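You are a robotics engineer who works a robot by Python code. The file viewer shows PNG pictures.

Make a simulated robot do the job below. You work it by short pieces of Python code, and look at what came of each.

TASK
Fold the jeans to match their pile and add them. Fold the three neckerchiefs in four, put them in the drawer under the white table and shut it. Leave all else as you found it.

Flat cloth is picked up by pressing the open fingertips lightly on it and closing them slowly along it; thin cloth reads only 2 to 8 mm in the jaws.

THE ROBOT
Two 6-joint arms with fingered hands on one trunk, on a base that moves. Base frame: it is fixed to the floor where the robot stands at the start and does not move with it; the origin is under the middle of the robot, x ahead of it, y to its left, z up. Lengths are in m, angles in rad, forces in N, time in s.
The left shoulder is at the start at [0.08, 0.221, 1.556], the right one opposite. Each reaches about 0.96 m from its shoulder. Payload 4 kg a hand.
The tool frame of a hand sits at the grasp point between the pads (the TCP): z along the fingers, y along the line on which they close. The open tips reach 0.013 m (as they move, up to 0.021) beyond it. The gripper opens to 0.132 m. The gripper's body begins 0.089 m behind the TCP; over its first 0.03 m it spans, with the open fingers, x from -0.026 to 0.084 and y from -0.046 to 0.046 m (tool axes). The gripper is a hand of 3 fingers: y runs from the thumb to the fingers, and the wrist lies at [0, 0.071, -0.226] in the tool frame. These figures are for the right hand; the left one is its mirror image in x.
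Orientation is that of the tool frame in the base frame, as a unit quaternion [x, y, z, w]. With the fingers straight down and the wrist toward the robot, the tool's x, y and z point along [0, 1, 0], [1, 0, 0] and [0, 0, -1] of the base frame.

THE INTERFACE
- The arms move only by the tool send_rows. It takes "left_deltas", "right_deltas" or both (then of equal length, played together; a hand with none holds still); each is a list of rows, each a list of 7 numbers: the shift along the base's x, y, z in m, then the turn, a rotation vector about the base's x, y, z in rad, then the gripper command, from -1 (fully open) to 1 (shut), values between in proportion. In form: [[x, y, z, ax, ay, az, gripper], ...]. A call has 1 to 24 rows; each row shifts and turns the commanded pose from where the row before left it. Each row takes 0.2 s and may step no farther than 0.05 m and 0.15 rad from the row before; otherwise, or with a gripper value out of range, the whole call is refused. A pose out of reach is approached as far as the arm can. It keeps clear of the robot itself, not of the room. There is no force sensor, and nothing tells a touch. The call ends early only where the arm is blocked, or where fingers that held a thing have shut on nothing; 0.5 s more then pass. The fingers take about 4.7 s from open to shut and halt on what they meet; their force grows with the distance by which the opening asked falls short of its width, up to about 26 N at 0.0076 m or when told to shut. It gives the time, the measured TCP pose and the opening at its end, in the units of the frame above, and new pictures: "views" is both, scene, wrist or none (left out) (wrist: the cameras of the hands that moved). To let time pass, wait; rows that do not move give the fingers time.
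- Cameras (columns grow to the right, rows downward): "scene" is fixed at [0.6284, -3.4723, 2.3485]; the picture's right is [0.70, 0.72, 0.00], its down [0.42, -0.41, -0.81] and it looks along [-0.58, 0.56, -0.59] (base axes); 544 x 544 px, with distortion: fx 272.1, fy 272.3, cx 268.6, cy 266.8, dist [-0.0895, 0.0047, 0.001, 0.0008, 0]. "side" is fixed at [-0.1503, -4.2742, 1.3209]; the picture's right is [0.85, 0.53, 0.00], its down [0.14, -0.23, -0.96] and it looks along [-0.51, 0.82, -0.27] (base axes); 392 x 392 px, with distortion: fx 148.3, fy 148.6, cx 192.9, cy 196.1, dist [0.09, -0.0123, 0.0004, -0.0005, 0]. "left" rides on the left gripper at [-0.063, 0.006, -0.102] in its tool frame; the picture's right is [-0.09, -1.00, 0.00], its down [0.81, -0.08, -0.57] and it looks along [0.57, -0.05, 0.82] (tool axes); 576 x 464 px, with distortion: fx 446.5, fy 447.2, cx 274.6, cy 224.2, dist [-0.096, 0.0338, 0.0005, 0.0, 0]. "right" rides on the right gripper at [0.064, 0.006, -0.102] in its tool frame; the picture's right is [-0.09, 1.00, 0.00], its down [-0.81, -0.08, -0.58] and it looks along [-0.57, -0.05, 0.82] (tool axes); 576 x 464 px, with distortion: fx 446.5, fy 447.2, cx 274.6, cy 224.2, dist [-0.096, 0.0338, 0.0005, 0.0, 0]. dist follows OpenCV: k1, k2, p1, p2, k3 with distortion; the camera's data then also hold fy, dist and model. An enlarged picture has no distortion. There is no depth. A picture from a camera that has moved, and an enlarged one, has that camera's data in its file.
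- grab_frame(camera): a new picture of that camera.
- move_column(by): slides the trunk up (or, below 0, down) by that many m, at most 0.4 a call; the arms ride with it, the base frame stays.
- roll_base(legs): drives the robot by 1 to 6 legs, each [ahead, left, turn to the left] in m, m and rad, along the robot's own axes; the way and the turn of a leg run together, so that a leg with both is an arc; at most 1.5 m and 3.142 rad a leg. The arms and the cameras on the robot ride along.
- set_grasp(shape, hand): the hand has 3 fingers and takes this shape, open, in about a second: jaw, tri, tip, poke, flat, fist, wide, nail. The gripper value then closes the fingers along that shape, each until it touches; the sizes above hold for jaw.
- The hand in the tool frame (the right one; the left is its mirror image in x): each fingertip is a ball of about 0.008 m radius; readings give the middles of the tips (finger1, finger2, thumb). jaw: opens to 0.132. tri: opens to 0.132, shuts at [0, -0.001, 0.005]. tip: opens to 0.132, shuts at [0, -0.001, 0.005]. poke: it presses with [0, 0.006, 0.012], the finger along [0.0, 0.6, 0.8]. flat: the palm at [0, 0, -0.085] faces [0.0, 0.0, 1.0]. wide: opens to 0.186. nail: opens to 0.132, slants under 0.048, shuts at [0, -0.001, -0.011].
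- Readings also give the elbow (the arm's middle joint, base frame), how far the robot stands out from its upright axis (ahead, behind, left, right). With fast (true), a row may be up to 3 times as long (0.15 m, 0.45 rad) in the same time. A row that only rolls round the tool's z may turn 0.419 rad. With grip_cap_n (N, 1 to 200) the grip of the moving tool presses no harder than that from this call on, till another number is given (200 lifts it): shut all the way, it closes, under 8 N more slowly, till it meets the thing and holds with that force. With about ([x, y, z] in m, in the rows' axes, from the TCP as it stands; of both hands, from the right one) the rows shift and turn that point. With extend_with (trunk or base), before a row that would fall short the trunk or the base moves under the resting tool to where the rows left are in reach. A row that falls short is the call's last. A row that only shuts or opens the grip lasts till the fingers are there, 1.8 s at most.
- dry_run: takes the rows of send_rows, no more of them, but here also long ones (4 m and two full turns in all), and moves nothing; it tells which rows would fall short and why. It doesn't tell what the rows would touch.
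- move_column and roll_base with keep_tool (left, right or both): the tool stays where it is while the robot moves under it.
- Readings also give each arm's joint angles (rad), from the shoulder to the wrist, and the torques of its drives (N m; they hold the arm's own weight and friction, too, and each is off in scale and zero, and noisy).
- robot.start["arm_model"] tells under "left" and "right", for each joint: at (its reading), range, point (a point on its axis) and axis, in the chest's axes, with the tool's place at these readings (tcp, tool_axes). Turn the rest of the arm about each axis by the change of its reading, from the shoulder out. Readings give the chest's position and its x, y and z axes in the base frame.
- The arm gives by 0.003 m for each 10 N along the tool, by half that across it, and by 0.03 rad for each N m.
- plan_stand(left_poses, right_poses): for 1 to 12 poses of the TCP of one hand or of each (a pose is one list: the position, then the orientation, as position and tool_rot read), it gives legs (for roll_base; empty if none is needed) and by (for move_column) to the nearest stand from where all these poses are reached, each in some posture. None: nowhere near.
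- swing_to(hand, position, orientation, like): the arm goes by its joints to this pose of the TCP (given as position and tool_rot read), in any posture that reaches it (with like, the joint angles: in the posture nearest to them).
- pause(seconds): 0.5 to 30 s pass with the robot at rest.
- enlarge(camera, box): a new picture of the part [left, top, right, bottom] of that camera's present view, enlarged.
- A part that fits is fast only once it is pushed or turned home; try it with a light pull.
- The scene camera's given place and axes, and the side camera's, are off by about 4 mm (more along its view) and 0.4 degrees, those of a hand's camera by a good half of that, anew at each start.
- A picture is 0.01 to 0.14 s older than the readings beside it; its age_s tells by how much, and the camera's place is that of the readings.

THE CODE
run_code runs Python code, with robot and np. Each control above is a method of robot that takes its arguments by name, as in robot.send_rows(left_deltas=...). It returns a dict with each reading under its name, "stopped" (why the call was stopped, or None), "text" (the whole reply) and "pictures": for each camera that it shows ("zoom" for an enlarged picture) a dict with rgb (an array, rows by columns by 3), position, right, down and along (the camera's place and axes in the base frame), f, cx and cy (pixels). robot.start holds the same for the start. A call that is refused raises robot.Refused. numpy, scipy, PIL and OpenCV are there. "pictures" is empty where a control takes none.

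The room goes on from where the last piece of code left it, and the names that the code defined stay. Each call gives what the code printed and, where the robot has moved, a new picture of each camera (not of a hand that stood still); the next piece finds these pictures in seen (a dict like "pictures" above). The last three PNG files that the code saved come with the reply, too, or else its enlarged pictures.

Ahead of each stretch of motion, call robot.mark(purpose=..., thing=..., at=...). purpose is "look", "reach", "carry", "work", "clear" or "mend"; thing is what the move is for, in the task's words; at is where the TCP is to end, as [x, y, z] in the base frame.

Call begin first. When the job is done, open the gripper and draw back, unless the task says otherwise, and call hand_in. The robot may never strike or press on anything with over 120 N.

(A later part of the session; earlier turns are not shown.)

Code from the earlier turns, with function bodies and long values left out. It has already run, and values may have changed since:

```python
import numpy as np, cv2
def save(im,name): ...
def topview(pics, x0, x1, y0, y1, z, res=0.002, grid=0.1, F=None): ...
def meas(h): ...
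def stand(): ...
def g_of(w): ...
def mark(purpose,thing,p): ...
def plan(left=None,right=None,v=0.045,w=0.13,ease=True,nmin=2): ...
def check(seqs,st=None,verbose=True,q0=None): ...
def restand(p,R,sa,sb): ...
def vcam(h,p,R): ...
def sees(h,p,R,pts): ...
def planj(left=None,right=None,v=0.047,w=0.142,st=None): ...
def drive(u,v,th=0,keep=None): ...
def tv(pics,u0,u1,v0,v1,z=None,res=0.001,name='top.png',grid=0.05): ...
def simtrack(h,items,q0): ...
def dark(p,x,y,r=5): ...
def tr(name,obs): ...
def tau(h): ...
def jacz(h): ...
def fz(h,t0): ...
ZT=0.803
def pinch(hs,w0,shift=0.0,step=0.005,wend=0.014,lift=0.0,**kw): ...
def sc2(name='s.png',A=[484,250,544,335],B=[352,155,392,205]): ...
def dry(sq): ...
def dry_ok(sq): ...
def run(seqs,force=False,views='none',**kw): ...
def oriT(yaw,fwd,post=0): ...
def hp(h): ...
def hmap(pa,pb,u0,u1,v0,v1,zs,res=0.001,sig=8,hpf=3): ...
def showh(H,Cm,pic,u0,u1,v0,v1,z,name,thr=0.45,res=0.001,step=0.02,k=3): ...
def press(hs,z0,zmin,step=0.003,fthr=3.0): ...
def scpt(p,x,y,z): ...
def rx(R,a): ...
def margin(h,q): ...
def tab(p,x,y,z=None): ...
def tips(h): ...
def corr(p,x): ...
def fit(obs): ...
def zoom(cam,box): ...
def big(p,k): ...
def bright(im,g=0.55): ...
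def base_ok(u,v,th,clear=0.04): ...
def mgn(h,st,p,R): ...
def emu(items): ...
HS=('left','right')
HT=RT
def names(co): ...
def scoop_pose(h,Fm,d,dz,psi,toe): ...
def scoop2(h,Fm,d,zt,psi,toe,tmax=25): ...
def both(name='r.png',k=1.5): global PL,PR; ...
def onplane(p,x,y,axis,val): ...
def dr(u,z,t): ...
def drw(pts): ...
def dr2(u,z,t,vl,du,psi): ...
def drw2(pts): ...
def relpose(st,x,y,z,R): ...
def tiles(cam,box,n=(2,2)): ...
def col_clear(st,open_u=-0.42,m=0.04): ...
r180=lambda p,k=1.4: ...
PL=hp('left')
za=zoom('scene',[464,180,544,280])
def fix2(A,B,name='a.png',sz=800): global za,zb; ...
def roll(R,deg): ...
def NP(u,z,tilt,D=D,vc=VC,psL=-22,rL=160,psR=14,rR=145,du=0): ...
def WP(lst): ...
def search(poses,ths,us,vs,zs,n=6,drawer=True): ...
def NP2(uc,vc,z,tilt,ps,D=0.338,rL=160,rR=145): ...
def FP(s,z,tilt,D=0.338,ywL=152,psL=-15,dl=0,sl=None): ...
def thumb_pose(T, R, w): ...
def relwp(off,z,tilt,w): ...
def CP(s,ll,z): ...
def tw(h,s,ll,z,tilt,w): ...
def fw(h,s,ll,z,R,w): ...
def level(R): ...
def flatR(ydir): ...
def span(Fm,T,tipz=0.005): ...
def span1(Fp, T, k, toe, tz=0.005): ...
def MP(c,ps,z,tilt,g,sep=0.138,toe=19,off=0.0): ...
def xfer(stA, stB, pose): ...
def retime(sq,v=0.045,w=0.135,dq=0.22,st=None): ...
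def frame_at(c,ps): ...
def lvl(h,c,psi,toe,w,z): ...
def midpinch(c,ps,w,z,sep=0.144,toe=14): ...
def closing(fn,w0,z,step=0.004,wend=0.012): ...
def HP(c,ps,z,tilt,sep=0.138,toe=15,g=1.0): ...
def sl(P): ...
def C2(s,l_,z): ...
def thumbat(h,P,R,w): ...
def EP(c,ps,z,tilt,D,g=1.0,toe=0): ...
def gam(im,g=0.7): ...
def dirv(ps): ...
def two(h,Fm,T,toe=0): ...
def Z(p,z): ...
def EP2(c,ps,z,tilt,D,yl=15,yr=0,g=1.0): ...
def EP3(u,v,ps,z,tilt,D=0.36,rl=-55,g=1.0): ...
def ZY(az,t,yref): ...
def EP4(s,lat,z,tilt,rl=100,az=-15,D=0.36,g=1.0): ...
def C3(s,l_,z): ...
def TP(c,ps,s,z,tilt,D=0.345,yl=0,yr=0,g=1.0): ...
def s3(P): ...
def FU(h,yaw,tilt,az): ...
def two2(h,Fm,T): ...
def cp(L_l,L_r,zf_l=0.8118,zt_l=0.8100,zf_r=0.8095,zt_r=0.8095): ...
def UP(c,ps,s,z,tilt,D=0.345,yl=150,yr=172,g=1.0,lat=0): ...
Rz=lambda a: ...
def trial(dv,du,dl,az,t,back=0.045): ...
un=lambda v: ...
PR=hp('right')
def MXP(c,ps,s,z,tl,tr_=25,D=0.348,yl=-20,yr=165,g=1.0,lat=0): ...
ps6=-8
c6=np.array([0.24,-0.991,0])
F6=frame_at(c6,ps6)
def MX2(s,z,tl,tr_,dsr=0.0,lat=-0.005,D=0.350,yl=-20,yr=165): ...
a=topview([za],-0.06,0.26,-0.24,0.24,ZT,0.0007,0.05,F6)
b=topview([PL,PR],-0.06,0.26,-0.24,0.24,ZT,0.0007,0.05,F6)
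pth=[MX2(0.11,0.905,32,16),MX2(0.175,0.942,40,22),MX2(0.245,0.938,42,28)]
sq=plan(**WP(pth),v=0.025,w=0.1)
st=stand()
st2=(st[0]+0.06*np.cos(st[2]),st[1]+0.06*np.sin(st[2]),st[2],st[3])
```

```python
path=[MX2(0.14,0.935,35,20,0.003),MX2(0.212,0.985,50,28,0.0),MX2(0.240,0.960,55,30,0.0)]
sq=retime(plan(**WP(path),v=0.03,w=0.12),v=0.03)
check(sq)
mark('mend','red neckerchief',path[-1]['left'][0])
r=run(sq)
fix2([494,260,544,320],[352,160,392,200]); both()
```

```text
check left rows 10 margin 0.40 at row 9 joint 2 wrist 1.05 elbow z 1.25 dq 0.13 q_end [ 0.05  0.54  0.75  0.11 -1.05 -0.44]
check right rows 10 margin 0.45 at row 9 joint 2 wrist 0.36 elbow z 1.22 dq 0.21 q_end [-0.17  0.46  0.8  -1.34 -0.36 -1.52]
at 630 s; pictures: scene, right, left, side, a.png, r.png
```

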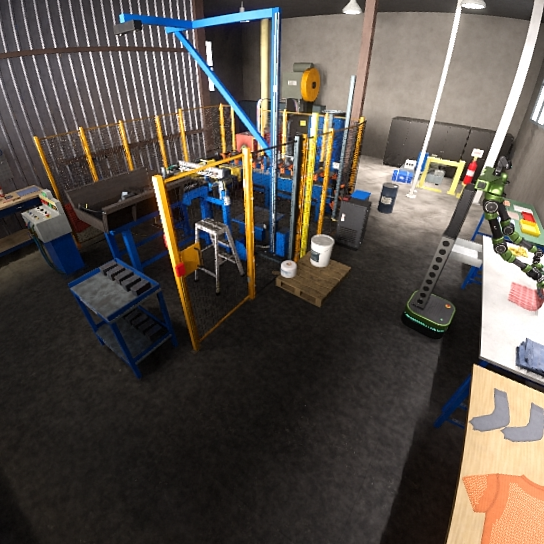

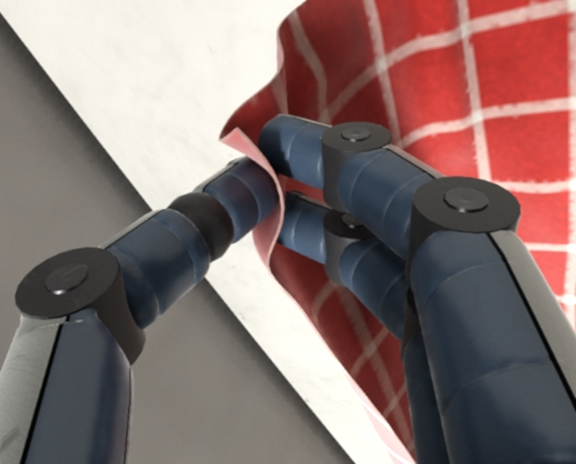

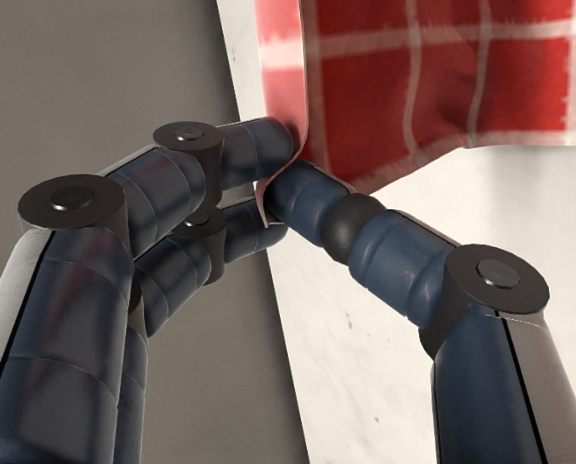

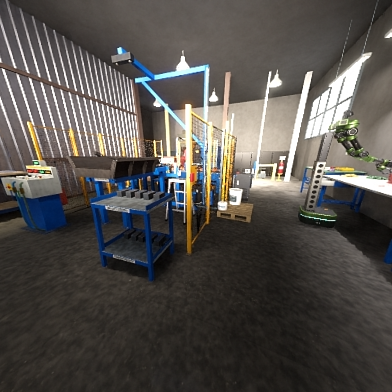

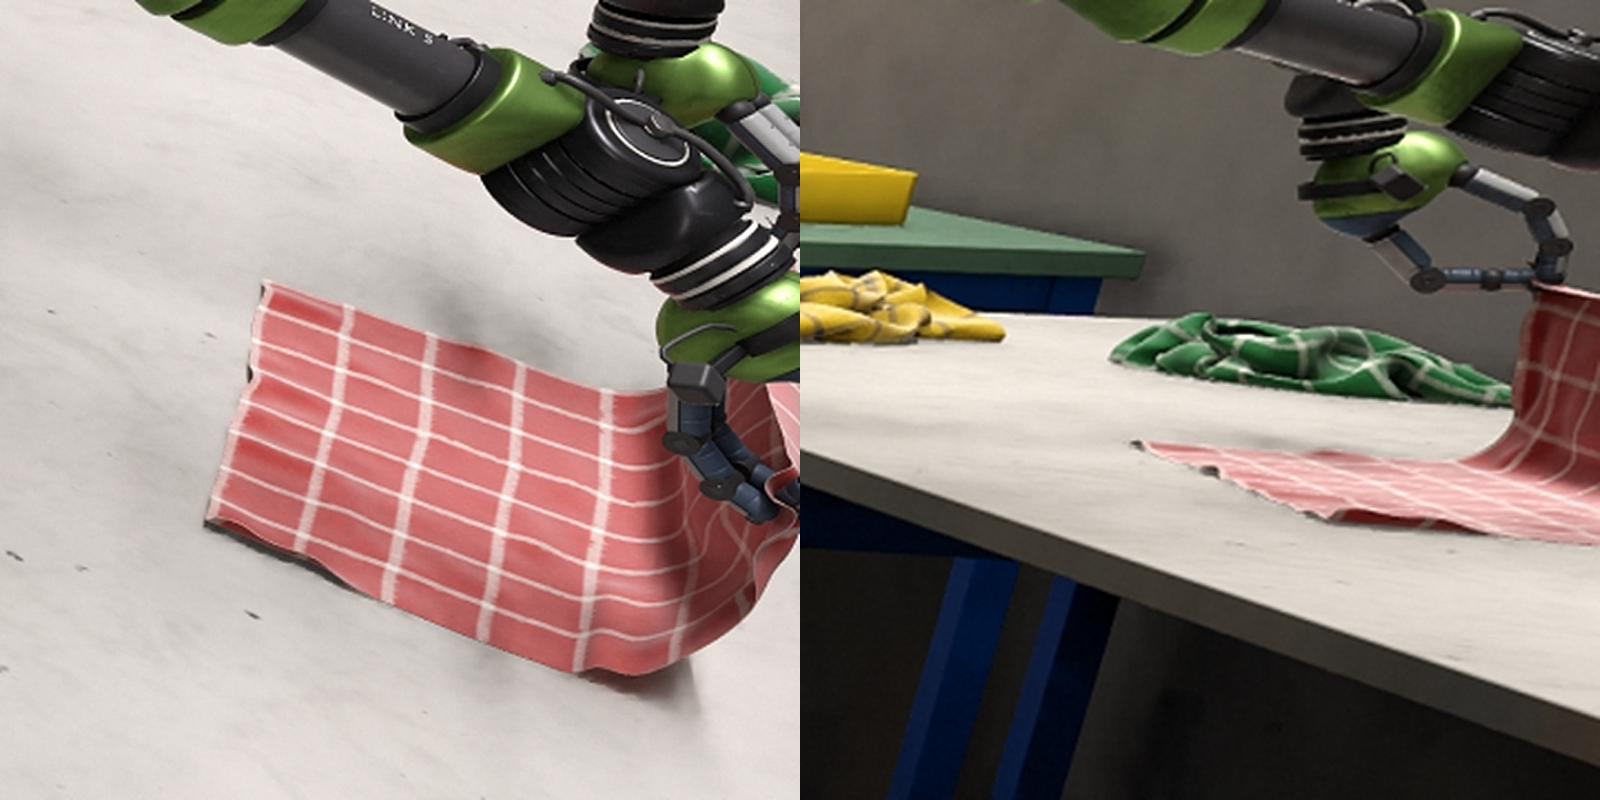

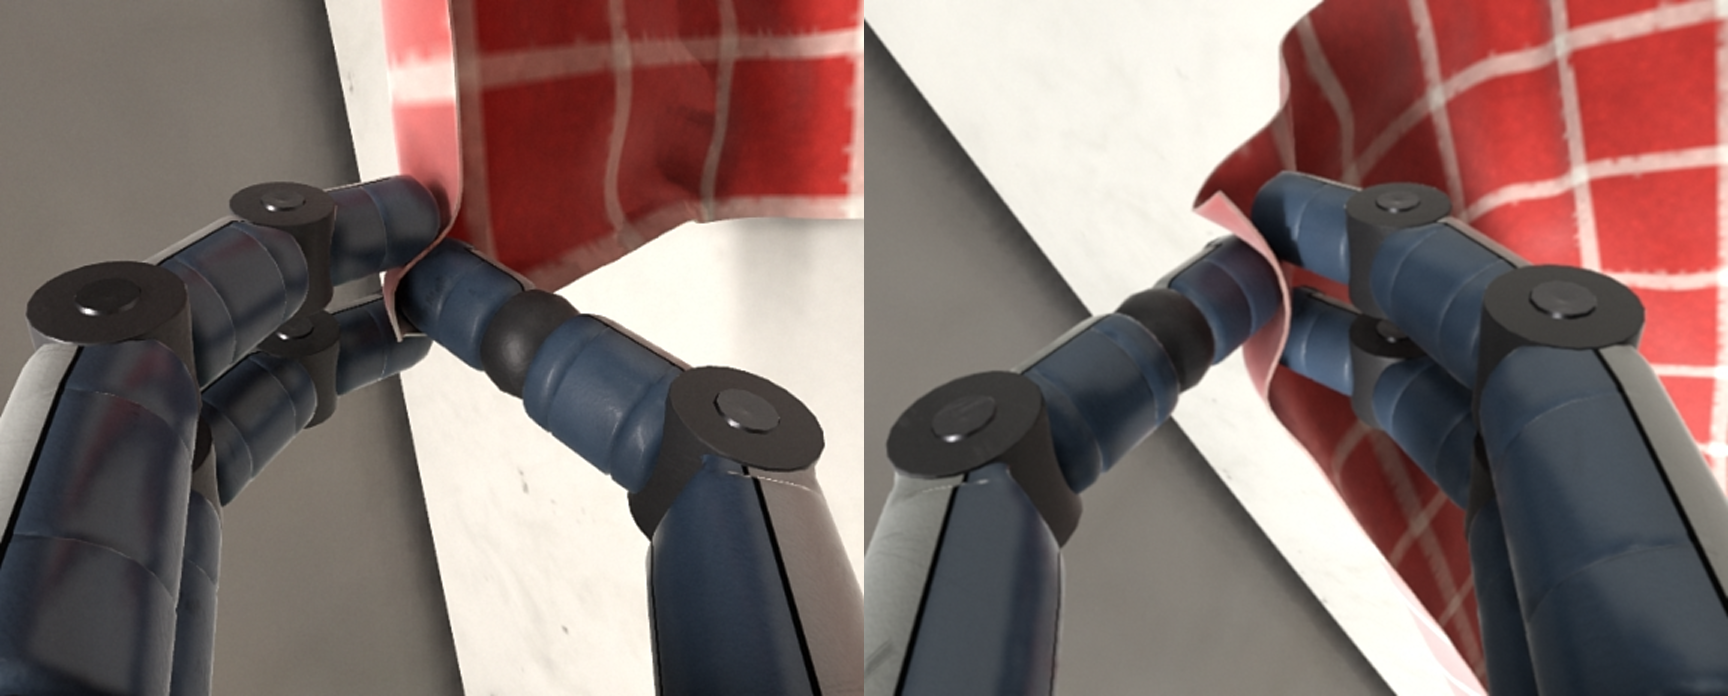

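```python
path=[MX2(0.185,0.917,43,22,0.002),MX2(0.122,0.865,31,15,0.004),MX2(0.068,0.827,23,12,0.005)]
sq=retime(plan(**WP(path),v=0.025,w=0.12),v=0.025)
check(sq)
mark('work','red neckerchief',path[-1]['left'][0])
r=run(sq)
fix2([494,260,544,320],[352,160,392,200]); both()
save(topview([za,PL,PR],-0.02,0.30,-0.26,0.26,0.806,res=0.0005,grid=0.05,F=F6),'t.png')
```

```text
check left rows 10 margin 0.22 at row 9 joint 2 wrist 1.09 elbow z 1.26 dq 0.06 q_end [-0.03  0.48  0.57 -0.09 -1.34 -0.28]
check right rows 10 margin 0.47 at row 0 joint 2 wrist 0.36 elbow z 1.22 dq 0.12 q_end [-0.21  0.22  0.88 -0.95 -0.41 -1.88]
at 632 s; pictures: scene, right, left, side, a.png, r.png, t.png
```

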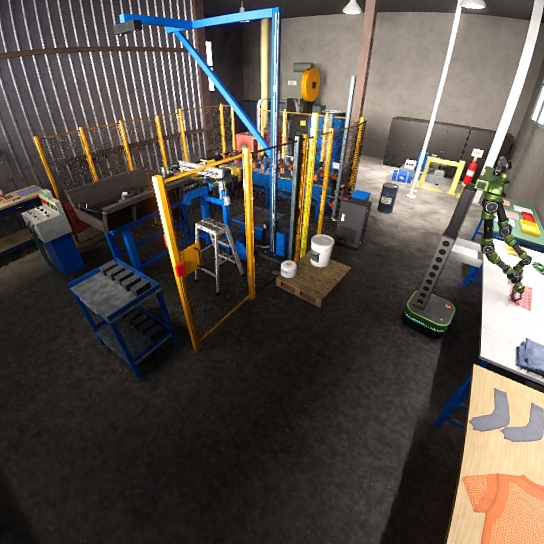

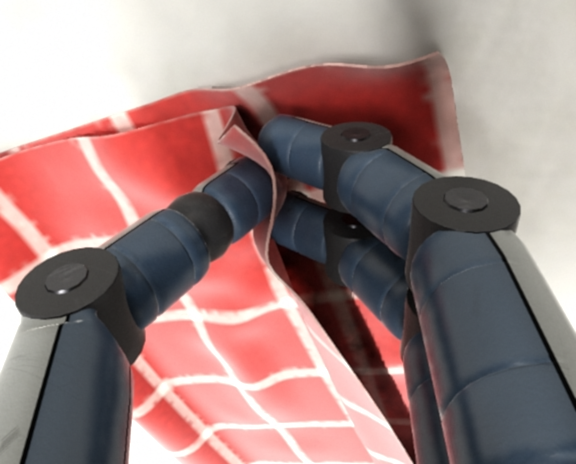

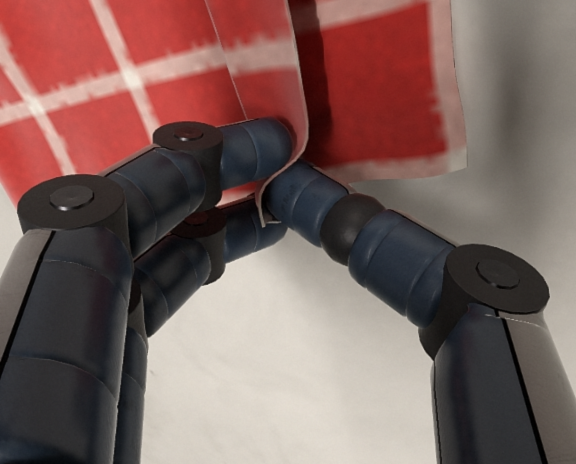

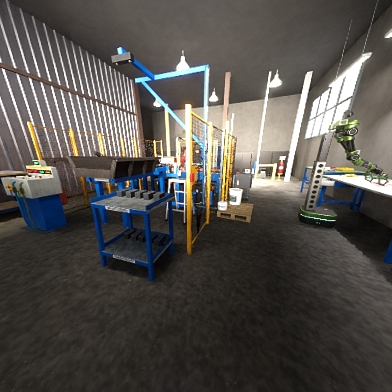

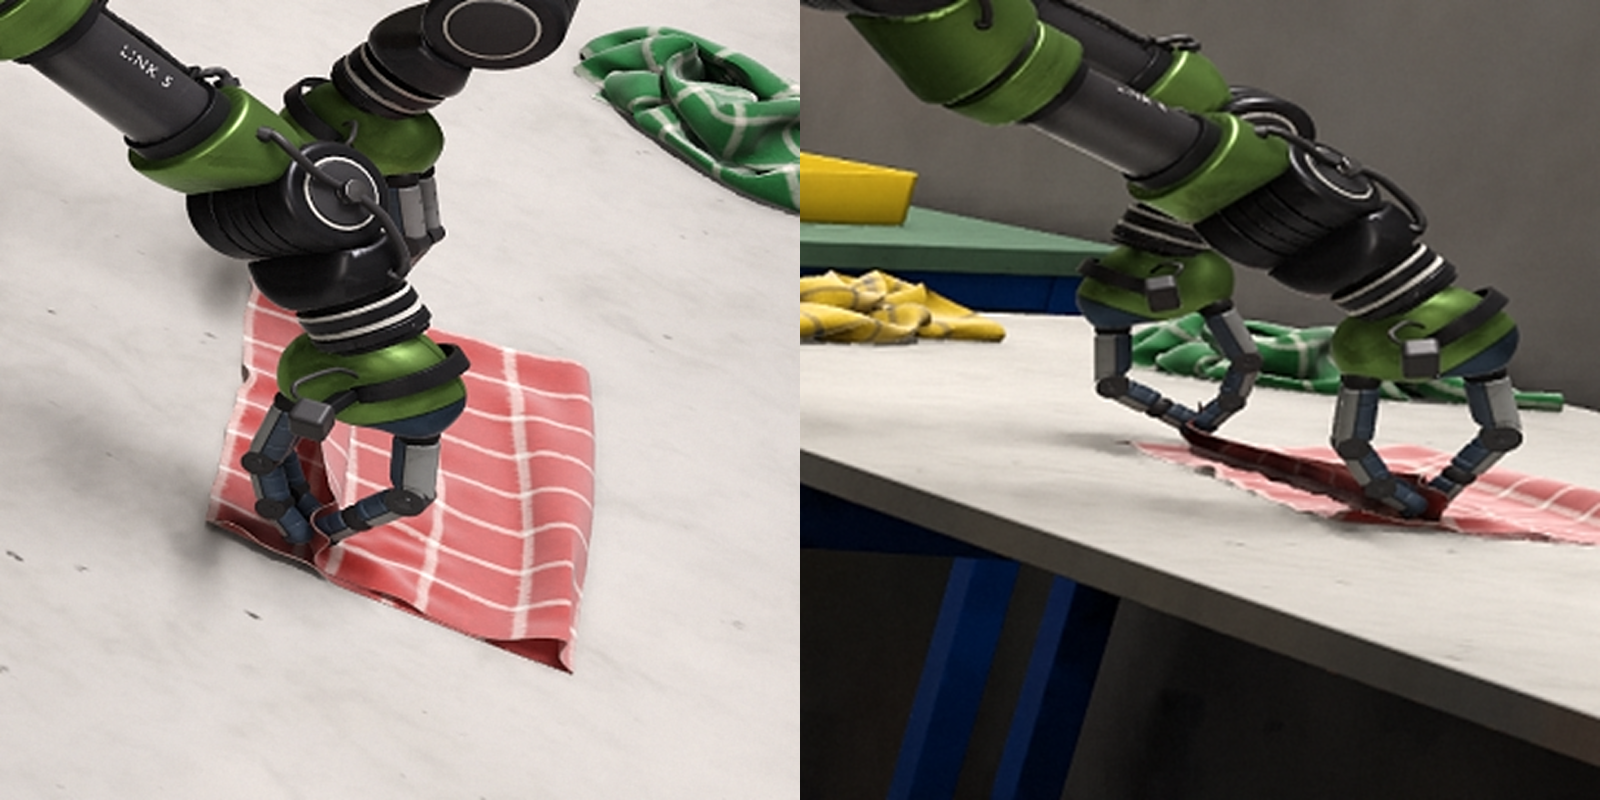

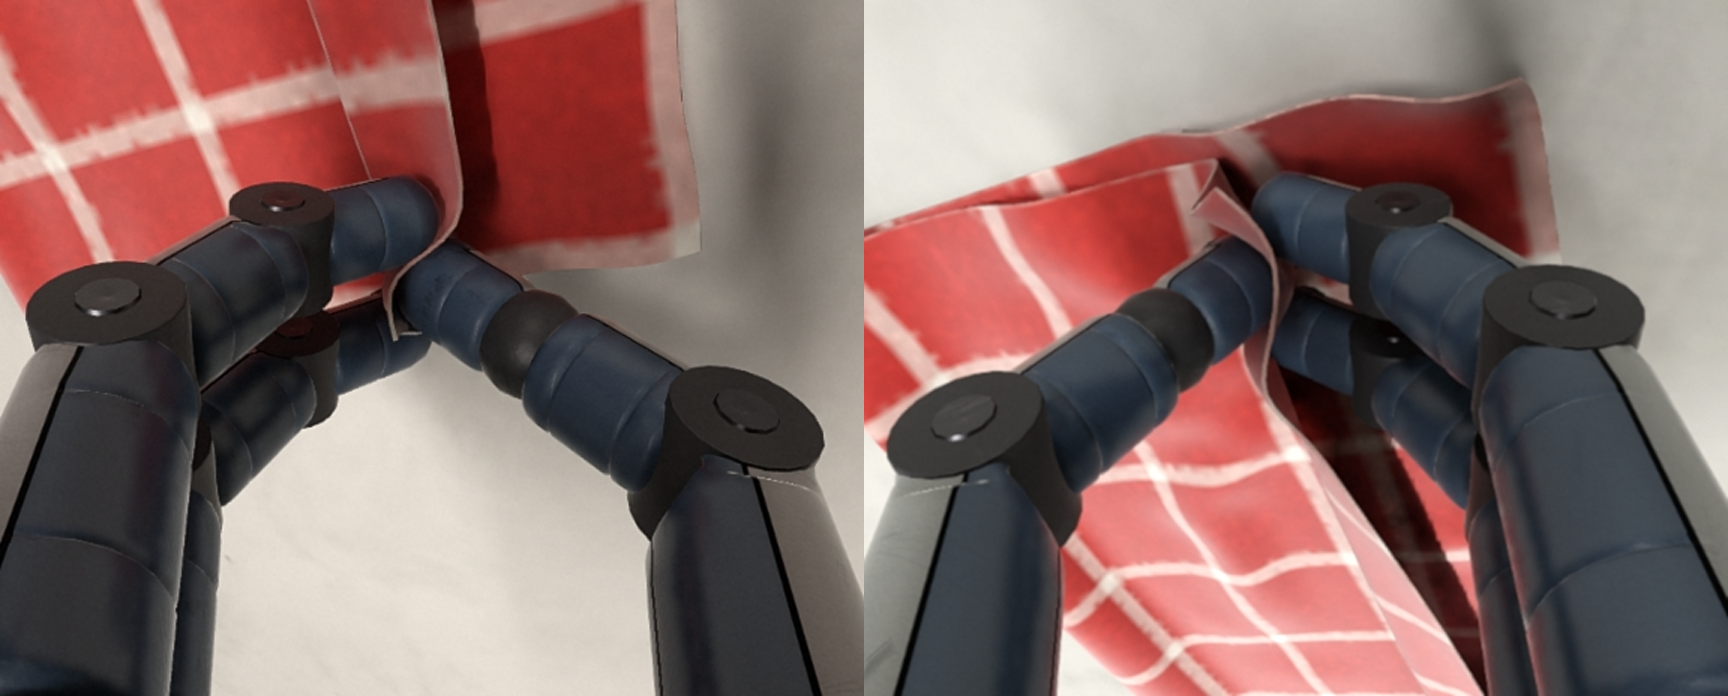

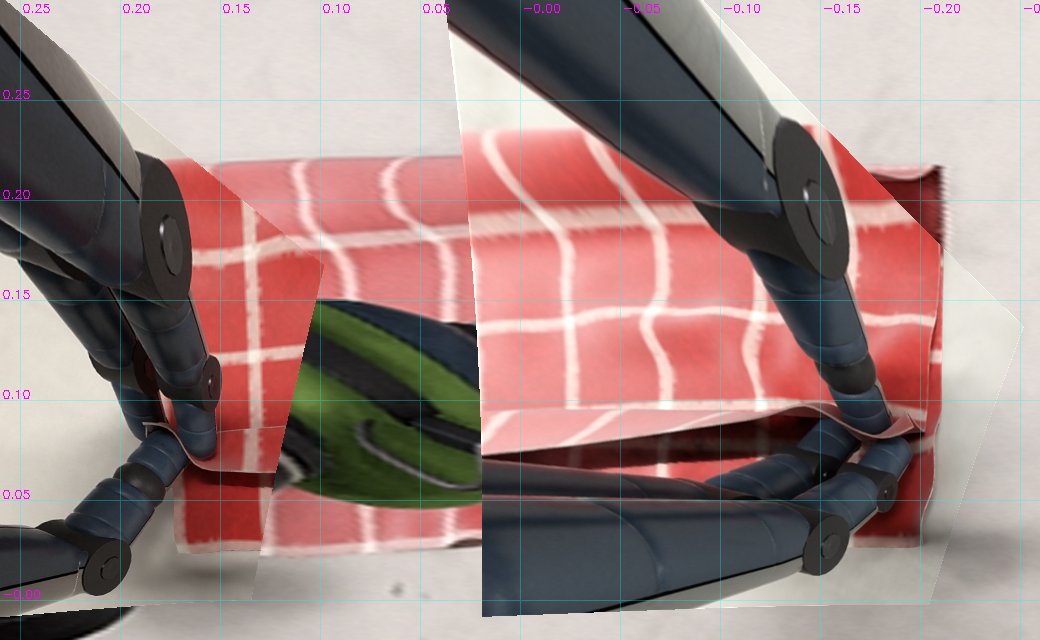

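```python
def rel_seq(base,steps):
    out={h:[] for h in base}
    for w,ds,dz in steps:
        for h in base:
            p,R=base[h][:2]; y=R[:,1].copy(); y[2]=0; y/=np.linalg.norm(y)
            if y@dirv(psR)>0: y=-y       # y: toward the near side
            k=dz[h] if isinstance(dz,dict) else dz
            out[h].append((p+y*ds+np.array([0,0,k]),R,g_of(w) if w>0 else 1.0))
    return out
psR=ps6
b=MX2(0.066,0.826,23,12,-0.001)
sq=rel_seq(b,[(0,0,0),(0.016,0.006,{'left':0.002,'right':0.0}),(0.026,0.014,{'left':0.004,'right':0.001}),(0.036,0.022,{'left':0.007,'right':0.003}),(0.044,0.030,{'left':0.010,'right':0.005}),(0.05,0.036,0.018),(0.05,0.040,0.035),(0.05,0.042,0.06),(0.05,0.042,0.08)])
check(sq)
mark('clear','red neckerchief',sq['left'][-1][0])
r=run(sq)
fix2([494,260,544,320],[352,160,392,200]); both()
save(topview([za,PL,PR],-0.02,0.30,-0.26,0.26,0.806,res=0.0005,grid=0.05,F=F6),'t.png')
```

```text
check left rows 9 margin 0.23 at row 0 joint 2 wrist 1.34 elbow z 1.22 dq 0.12 q_end [-0.    0.19  1.26 -0.1  -1.74 -0.35]
check right rows 9 margin 0.49 at row 8 joint 1 wrist 0.42 elbow z 1.20 dq 0.11 q_end [-0.27 -0.01  1.43 -0.63 -0.68 -2.24]
at 635 s; pictures: scene, right, left, side, a.png, r.png, t.png
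```

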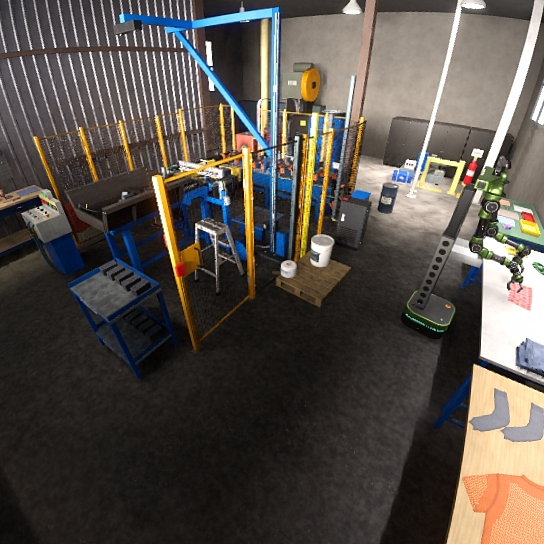

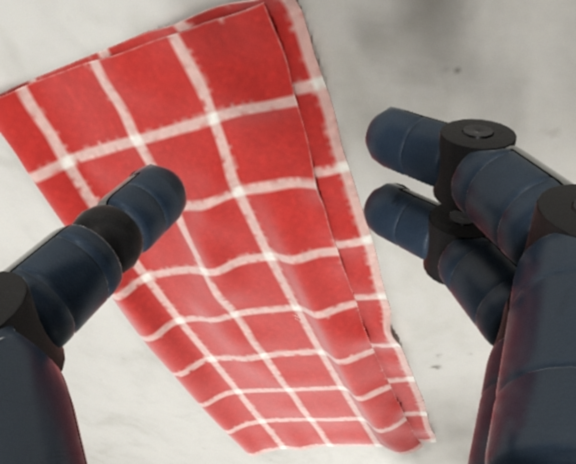

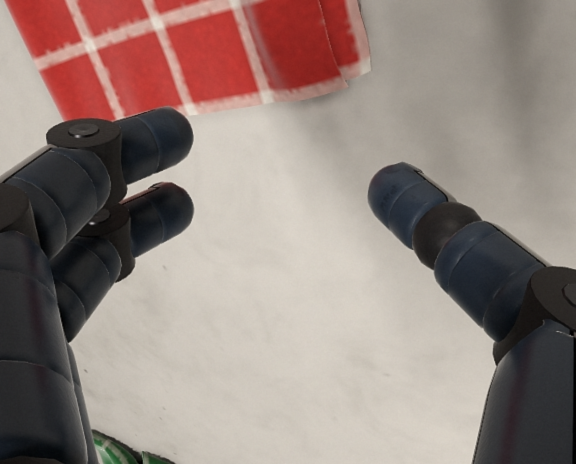

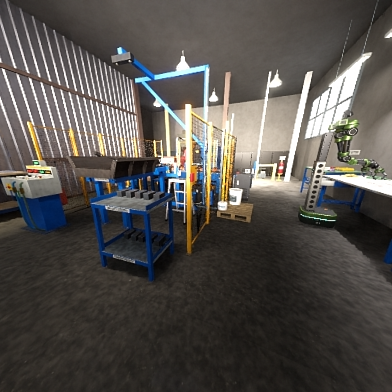

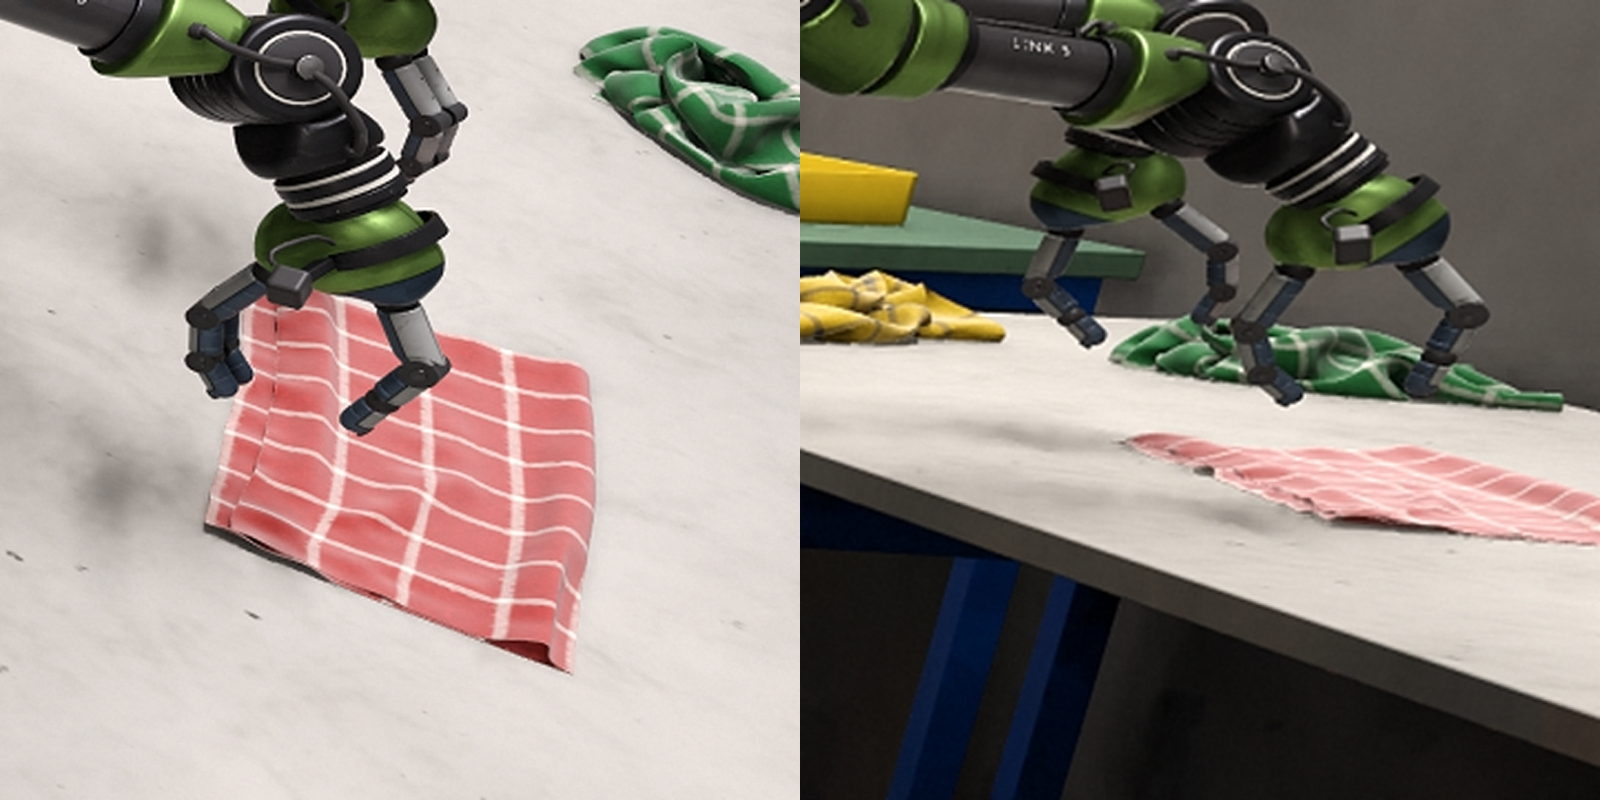

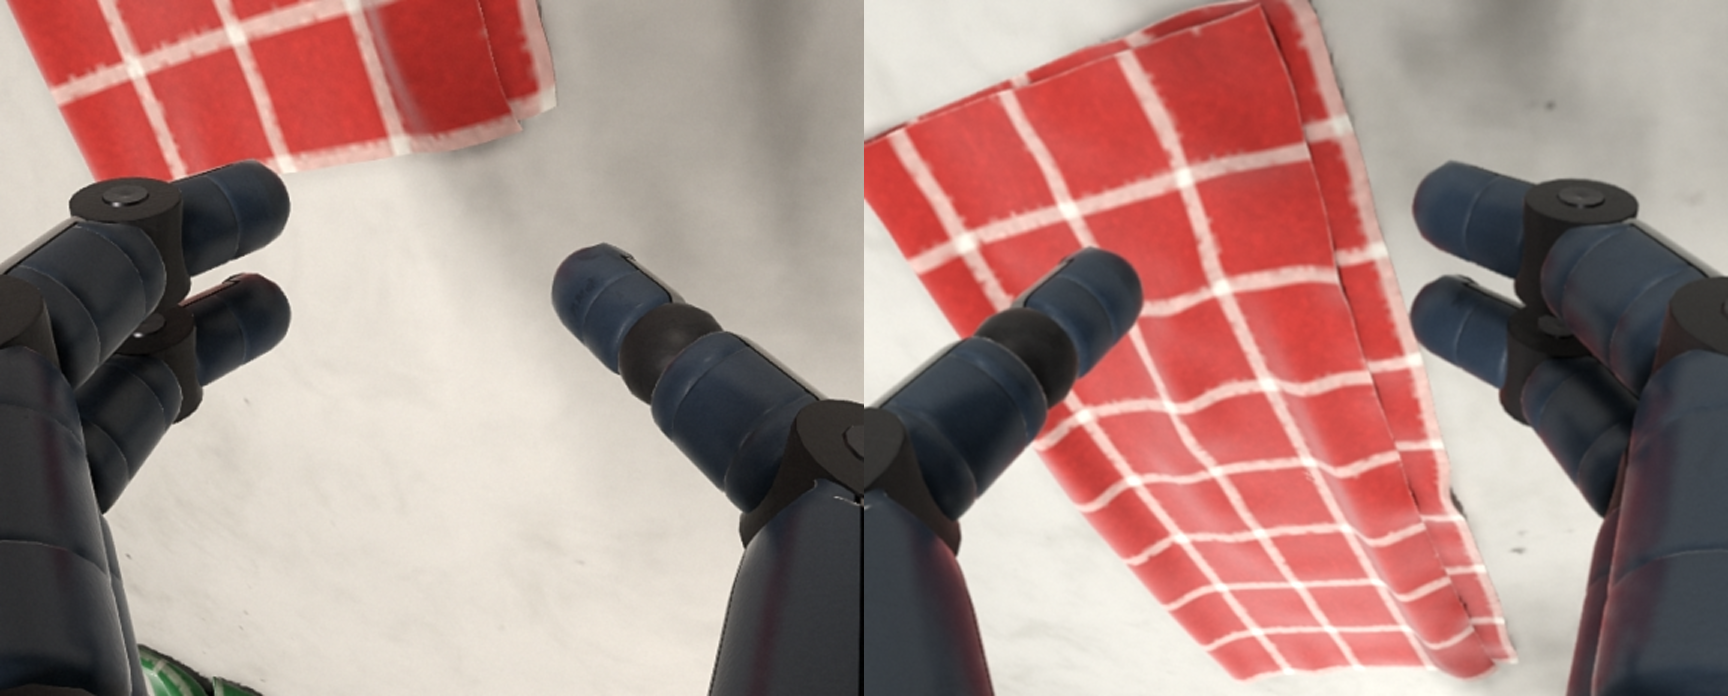

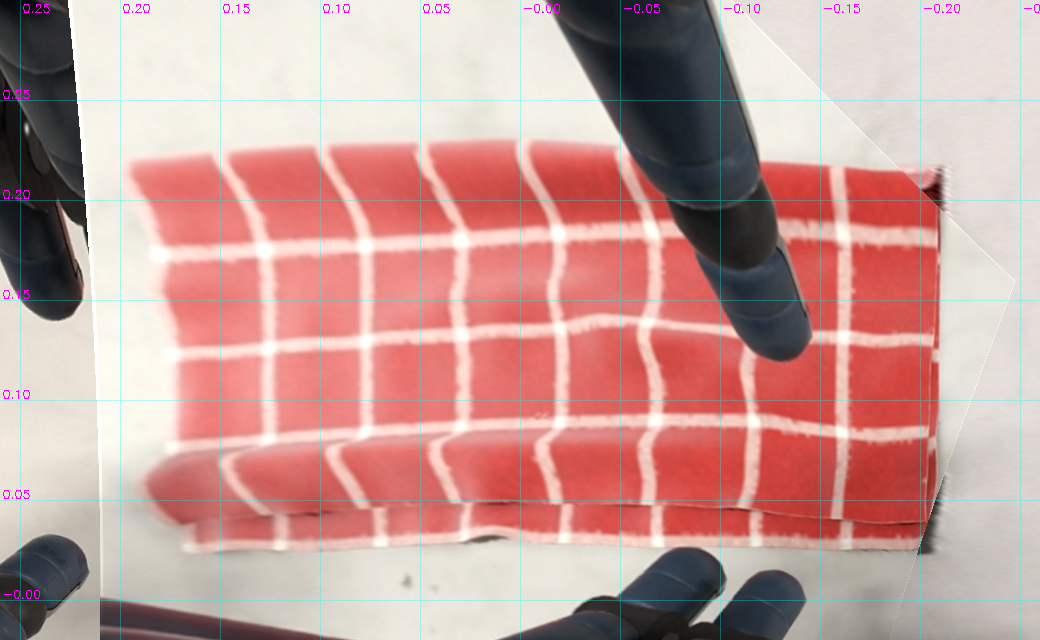

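```python
def SL(s,l,c=None,ps=None):
    c=c6 if c is None else c; ps=ps6 if ps is None else ps
    return np.array([c[0],c[1],0.])+s*dirv(ps)+l*dirv(ps+90)
def MQ(c,ps,z,tilt,g=1.0,sep=0.124,tL=3,tR=30):
    dd=dirv(ps); q=np.array([c[0],c[1],z])
    return {'left':(q-dd*sep/2,HT('left',ps+90,tilt,tL),g),'right':(q+dd*sep/2,HT('right',ps+90,tilt,tR),g)}
def midp(c,ps,w,z,sep=0.124,tL=3,tR=30):
    dd=dirv(ps); c=np.array([c[0],c[1],0.])
    return {'left':lvl('left',c-dd*sep/2,ps+90,tL,w,z),'right':lvl('right',c+dd*sep/2,ps+90,tR,w,z)}
cm=SL(0.130,-0.017); print(cm)
def PS(*ds): return [(h,d[h][0],d[h][1]) for d in ds for h in d]
for tl in (35,50):
    poses=PS(midp(cm,ps6,0.05,0.81),MQ(cm,ps6,0.90,tl*0.4,tL=10,tR=22),MQ(cm,ps6,1.01,tl,tL=16,tR=16))
    print(tl); res=search(poses,[30,40,50,60,70],np.arange(-0.16,0.06,0.04).round(2),np.arange(-1.40,-1.0,0.05).round(2),[1.578],n=5,drawer=False)
```

```text
[ 0.36636891 -1.02592706  0.        ]
35
(0.01, np.float64(-0.04), np.float64(-1.1), 40, 1.578, array([0.48, 0.17, 0.59, 0.06, 0.5 , 0.01]))
(0.01, np.float64(-0.04), np.float64(-1.05), 40, 1.578, array([0.42, 0.29, 0.63, 0.07, 0.52, 0.01]))
(-0.01, np.float64(-0.08), np.float64(-1.3), 40, 1.578, array([-0.01]))
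(-0.01, np.float64(-0.04), np.float64(-1.4), 40, 1.578, array([-0.01]))
(-0.07, np.float64(-0.12), np.float64(-1.05), 30, 1.578, array([-0.07]))
50
(0.13, np.float64(-0.04), np.float64(-1.05), 40, 1.578, array([0.42, 0.29, 0.66, 0.13, 0.46, 0.14]))
(0.12, np.float64(-0.04), np.float64(-1.1), 40, 1.578, array([0.48, 0.17, 0.6 , 0.12, 0.47, 0.17]))
(-0.01, np.float64(-0.08), np.float64(-1.3), 40, 1.578, array([-0.01]))
(-0.01, np.float64(-0.04), np.float64(-1.4), 40, 1.578, array([-0.01]))
(-0.07, np.float64(-0.12), np.float64(-1.05), 30, 1.578, array([-0.07]))
at 635 s; pictures: none, as the robot has not moved
```

```python
import time
t0=time.time()
poses=PS(midp(cm,ps6,0.05,0.81),MQ(cm,ps6,0.90,25,tL=10,tR=22),MQ(cm,ps6,1.01,55,tL=16,tR=16))
res=search(poses,[35,40,45,50,55],[-0.10,-0.08,-0.06,-0.045],[-1.20,-1.15,-1.10,-1.075,-1.05,-1.0],[1.578,1.53],n=8,drawer=False)
b=res[0]; stb=(b[1],b[2],np.radians(b[3]),b[4])
for h,p,R in poses:
    m,q=mgn(h,stb,p,R); print(h,q.round(2),margin(h,q).round(2))
print(time.time()-t0)
```

```text
(0.18, -0.045, -1.075, 40, 1.578, array([0.43, 0.24, 0.66, 0.18, 0.46, 0.19]))
(0.17, -0.045, -1.05, 35, 1.578, array([0.49, 0.17, 0.65, 0.18, 0.44, 0.18]))
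(0.17, -0.06, -1.05, 40, 1.578, array([0.27, 0.21, 0.68, 0.19, 0.45, 0.17]))
(0.17, -0.045, -1.05, 40, 1.578, array([0.38, 0.3 , 0.67, 0.18, 0.43, 0.17]))
(0.16, -0.06, -1.1, 45, 1.578, array([0.21, 0.16, 0.71, 0.18, 0.49, 0.2 ]))
(0.16, -0.06, -1.075, 45, 1.578, array([0.16, 0.26, 0.68, 0.18, 0.45, 0.18]))
(0.14, -0.06, -1.0, 35, 1.578, array([0.27, 0.22, 0.64, 0.21, 0.43, 0.14]))
(0.14, -0.045, -1.0, 35, 1.578, array([0.38, 0.32, 0.62, 0.2 , 0.41, 0.14]))
left [-0.92  0.31  0.78  0.76 -1.11  1.28] [0.94 0.81 0.43 2.1  0.9  1.72]
right [ 0.24  0.38  0.59 -0.26 -1.68 -1.13] [1.62 0.88 0.24 2.6  0.32 1.88]
left [-1.15  0.16  1.28  0.23 -1.23  1.74] [0.72 0.66 0.93 2.64 0.77 1.27]
right [ 0.36 -0.01  1.44 -0.13 -1.83 -1.31] [1.5  0.49 1.09 2.74 0.18 1.69]
left [-1.39  0.2   1.41 -0.31 -1.55  1.92] [0.47 0.7  1.06 2.55 0.46 1.09]
right [ 0.66 -0.19  1.84  0.28 -1.81 -1.55] [1.21 0.31 0.73 2.58 0.19 1.45]
6.444725751876831
at 635 s; pictures: none, as the robot has not moved
```

```python
stN=(-0.052,-1.07,np.radians(40),stand()[3]); st=stand()
print(base_ok(*stN[:3]))
hv=midp(cm,ps6,0.05,0.875,sep=0.135)
tg={h:xfer(stN,st,hv[h]) for h in HS}
for h in HS: print(h,tg[h][0].round(3),mgn(h,st,*tg[h][:2]))
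sq=retime(planj(left=[tg['left']],right=[tg['right']]))
check(sq)
for k in range(0,len(sq['left']),2): print(k,sq['left'][k][0].round(3),sq['right'][k][0].round(3),np.linalg.norm(sq['left'][k][0]-sq['right'][k][0]).round(3))
```

```text
True
left [-0.006 -1.17   0.88 ] (np.float64(0.7087528113875854), array([-0.93211916,  0.20921485,  1.13689196,  0.69768005, -1.29837719,
        1.46753634]))
right [ 0.071 -1.284  0.882] (np.float64(0.048256363388996526), array([ 0.26761415,  0.24484394,  1.01415697, -0.29999382, -1.95887364,
       -1.23113972]))
check left rows 18 margin 0.28 at row 0 joint 4 wrist 1.30 elbow z 1.22 dq 0.11 q_end [-0.93  0.21  1.14  0.7  -1.3   1.47]
check right rows 18 margin 0.05 at row 17 joint 4 wrist 0.71 elbow z 1.20 dq 0.08 q_end [ 0.27  0.24  1.01 -0.3  -1.96 -1.23]
0 [ 0.293 -0.826  0.905] [ 0.236 -1.168  0.901] 0.347
2 [ 0.292 -0.88   0.903] [ 0.218 -1.192  0.885] 0.321
4 [ 0.281 -0.932  0.901] [ 0.198 -1.212  0.873] 0.293
6 [ 0.261 -0.982  0.898] [ 0.177 -1.229  0.864] 0.263
8 [ 0.23  -1.028  0.894] [ 0.156 -1.243  0.86 ] 0.23
10 [ 0.19  -1.071  0.89 ] [ 0.136 -1.255  0.859] 0.195
12 [ 0.14  -1.108  0.885] [ 0.116 -1.265  0.861] 0.161
14 [ 0.081 -1.14   0.881] [ 0.096 -1.274  0.868] 0.136
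16 [ 0.013 -1.165  0.88 ] [ 0.076 -1.282  0.879] 0.133
at 635 s; pictures: none, as the robot has not moved
```

```python
hv=MQ(cm,ps6,0.872,10,g_of(0.05),sep=0.15,tL=4,tR=26)
tg={h:xfer(stN,st,hv[h]) for h in HS}
sq=retime(planj(left=[tg['left']],right=[tg['right']]))
check(sq)
print(min(x[0][2] for x in sq['right']))
mark('reach','red neckerchief',hv['left'][0])
r=run(sq)
r=drive(*stN[:3]); print(stand(), r.get('stopped'))
fix2([494,260,544,320],[352,160,392,200]); both()
save(topview([za,PR,PL],-0.02,0.30,-0.26,0.26,0.806,res=0.0005,grid=0.05,F=F6),'t.png')
for h in HS: print(h,meas(h)[0].round(3),hv[h][0].round(3))
```

```text
check left rows 18 margin 0.29 at row 0 joint 4 wrist 1.24 elbow z 1.22 dq 0.12 q_end [-1.01  0.19  1.16  0.54 -1.24  1.57]
check right rows 18 margin 0.12 at row 17 joint 4 wrist 0.71 elbow z 1.20 dq 0.07 q_end [ 0.29  0.19  1.09 -0.28 -1.88 -1.22]
0.8580873109592972
(np.float64(-0.05205734858892807), np.float64(-1.0691703898153424), np.float64(0.7137635372450538), 1.5781) None
left [ 0.296 -1.006  0.87 ] [ 0.292 -1.015  0.872]
right [ 0.444 -1.025  0.87 ] [ 0.441 -1.036  0.872]
at 642 s; pictures: scene, right, left, side, a.png, r.png, t.png
```

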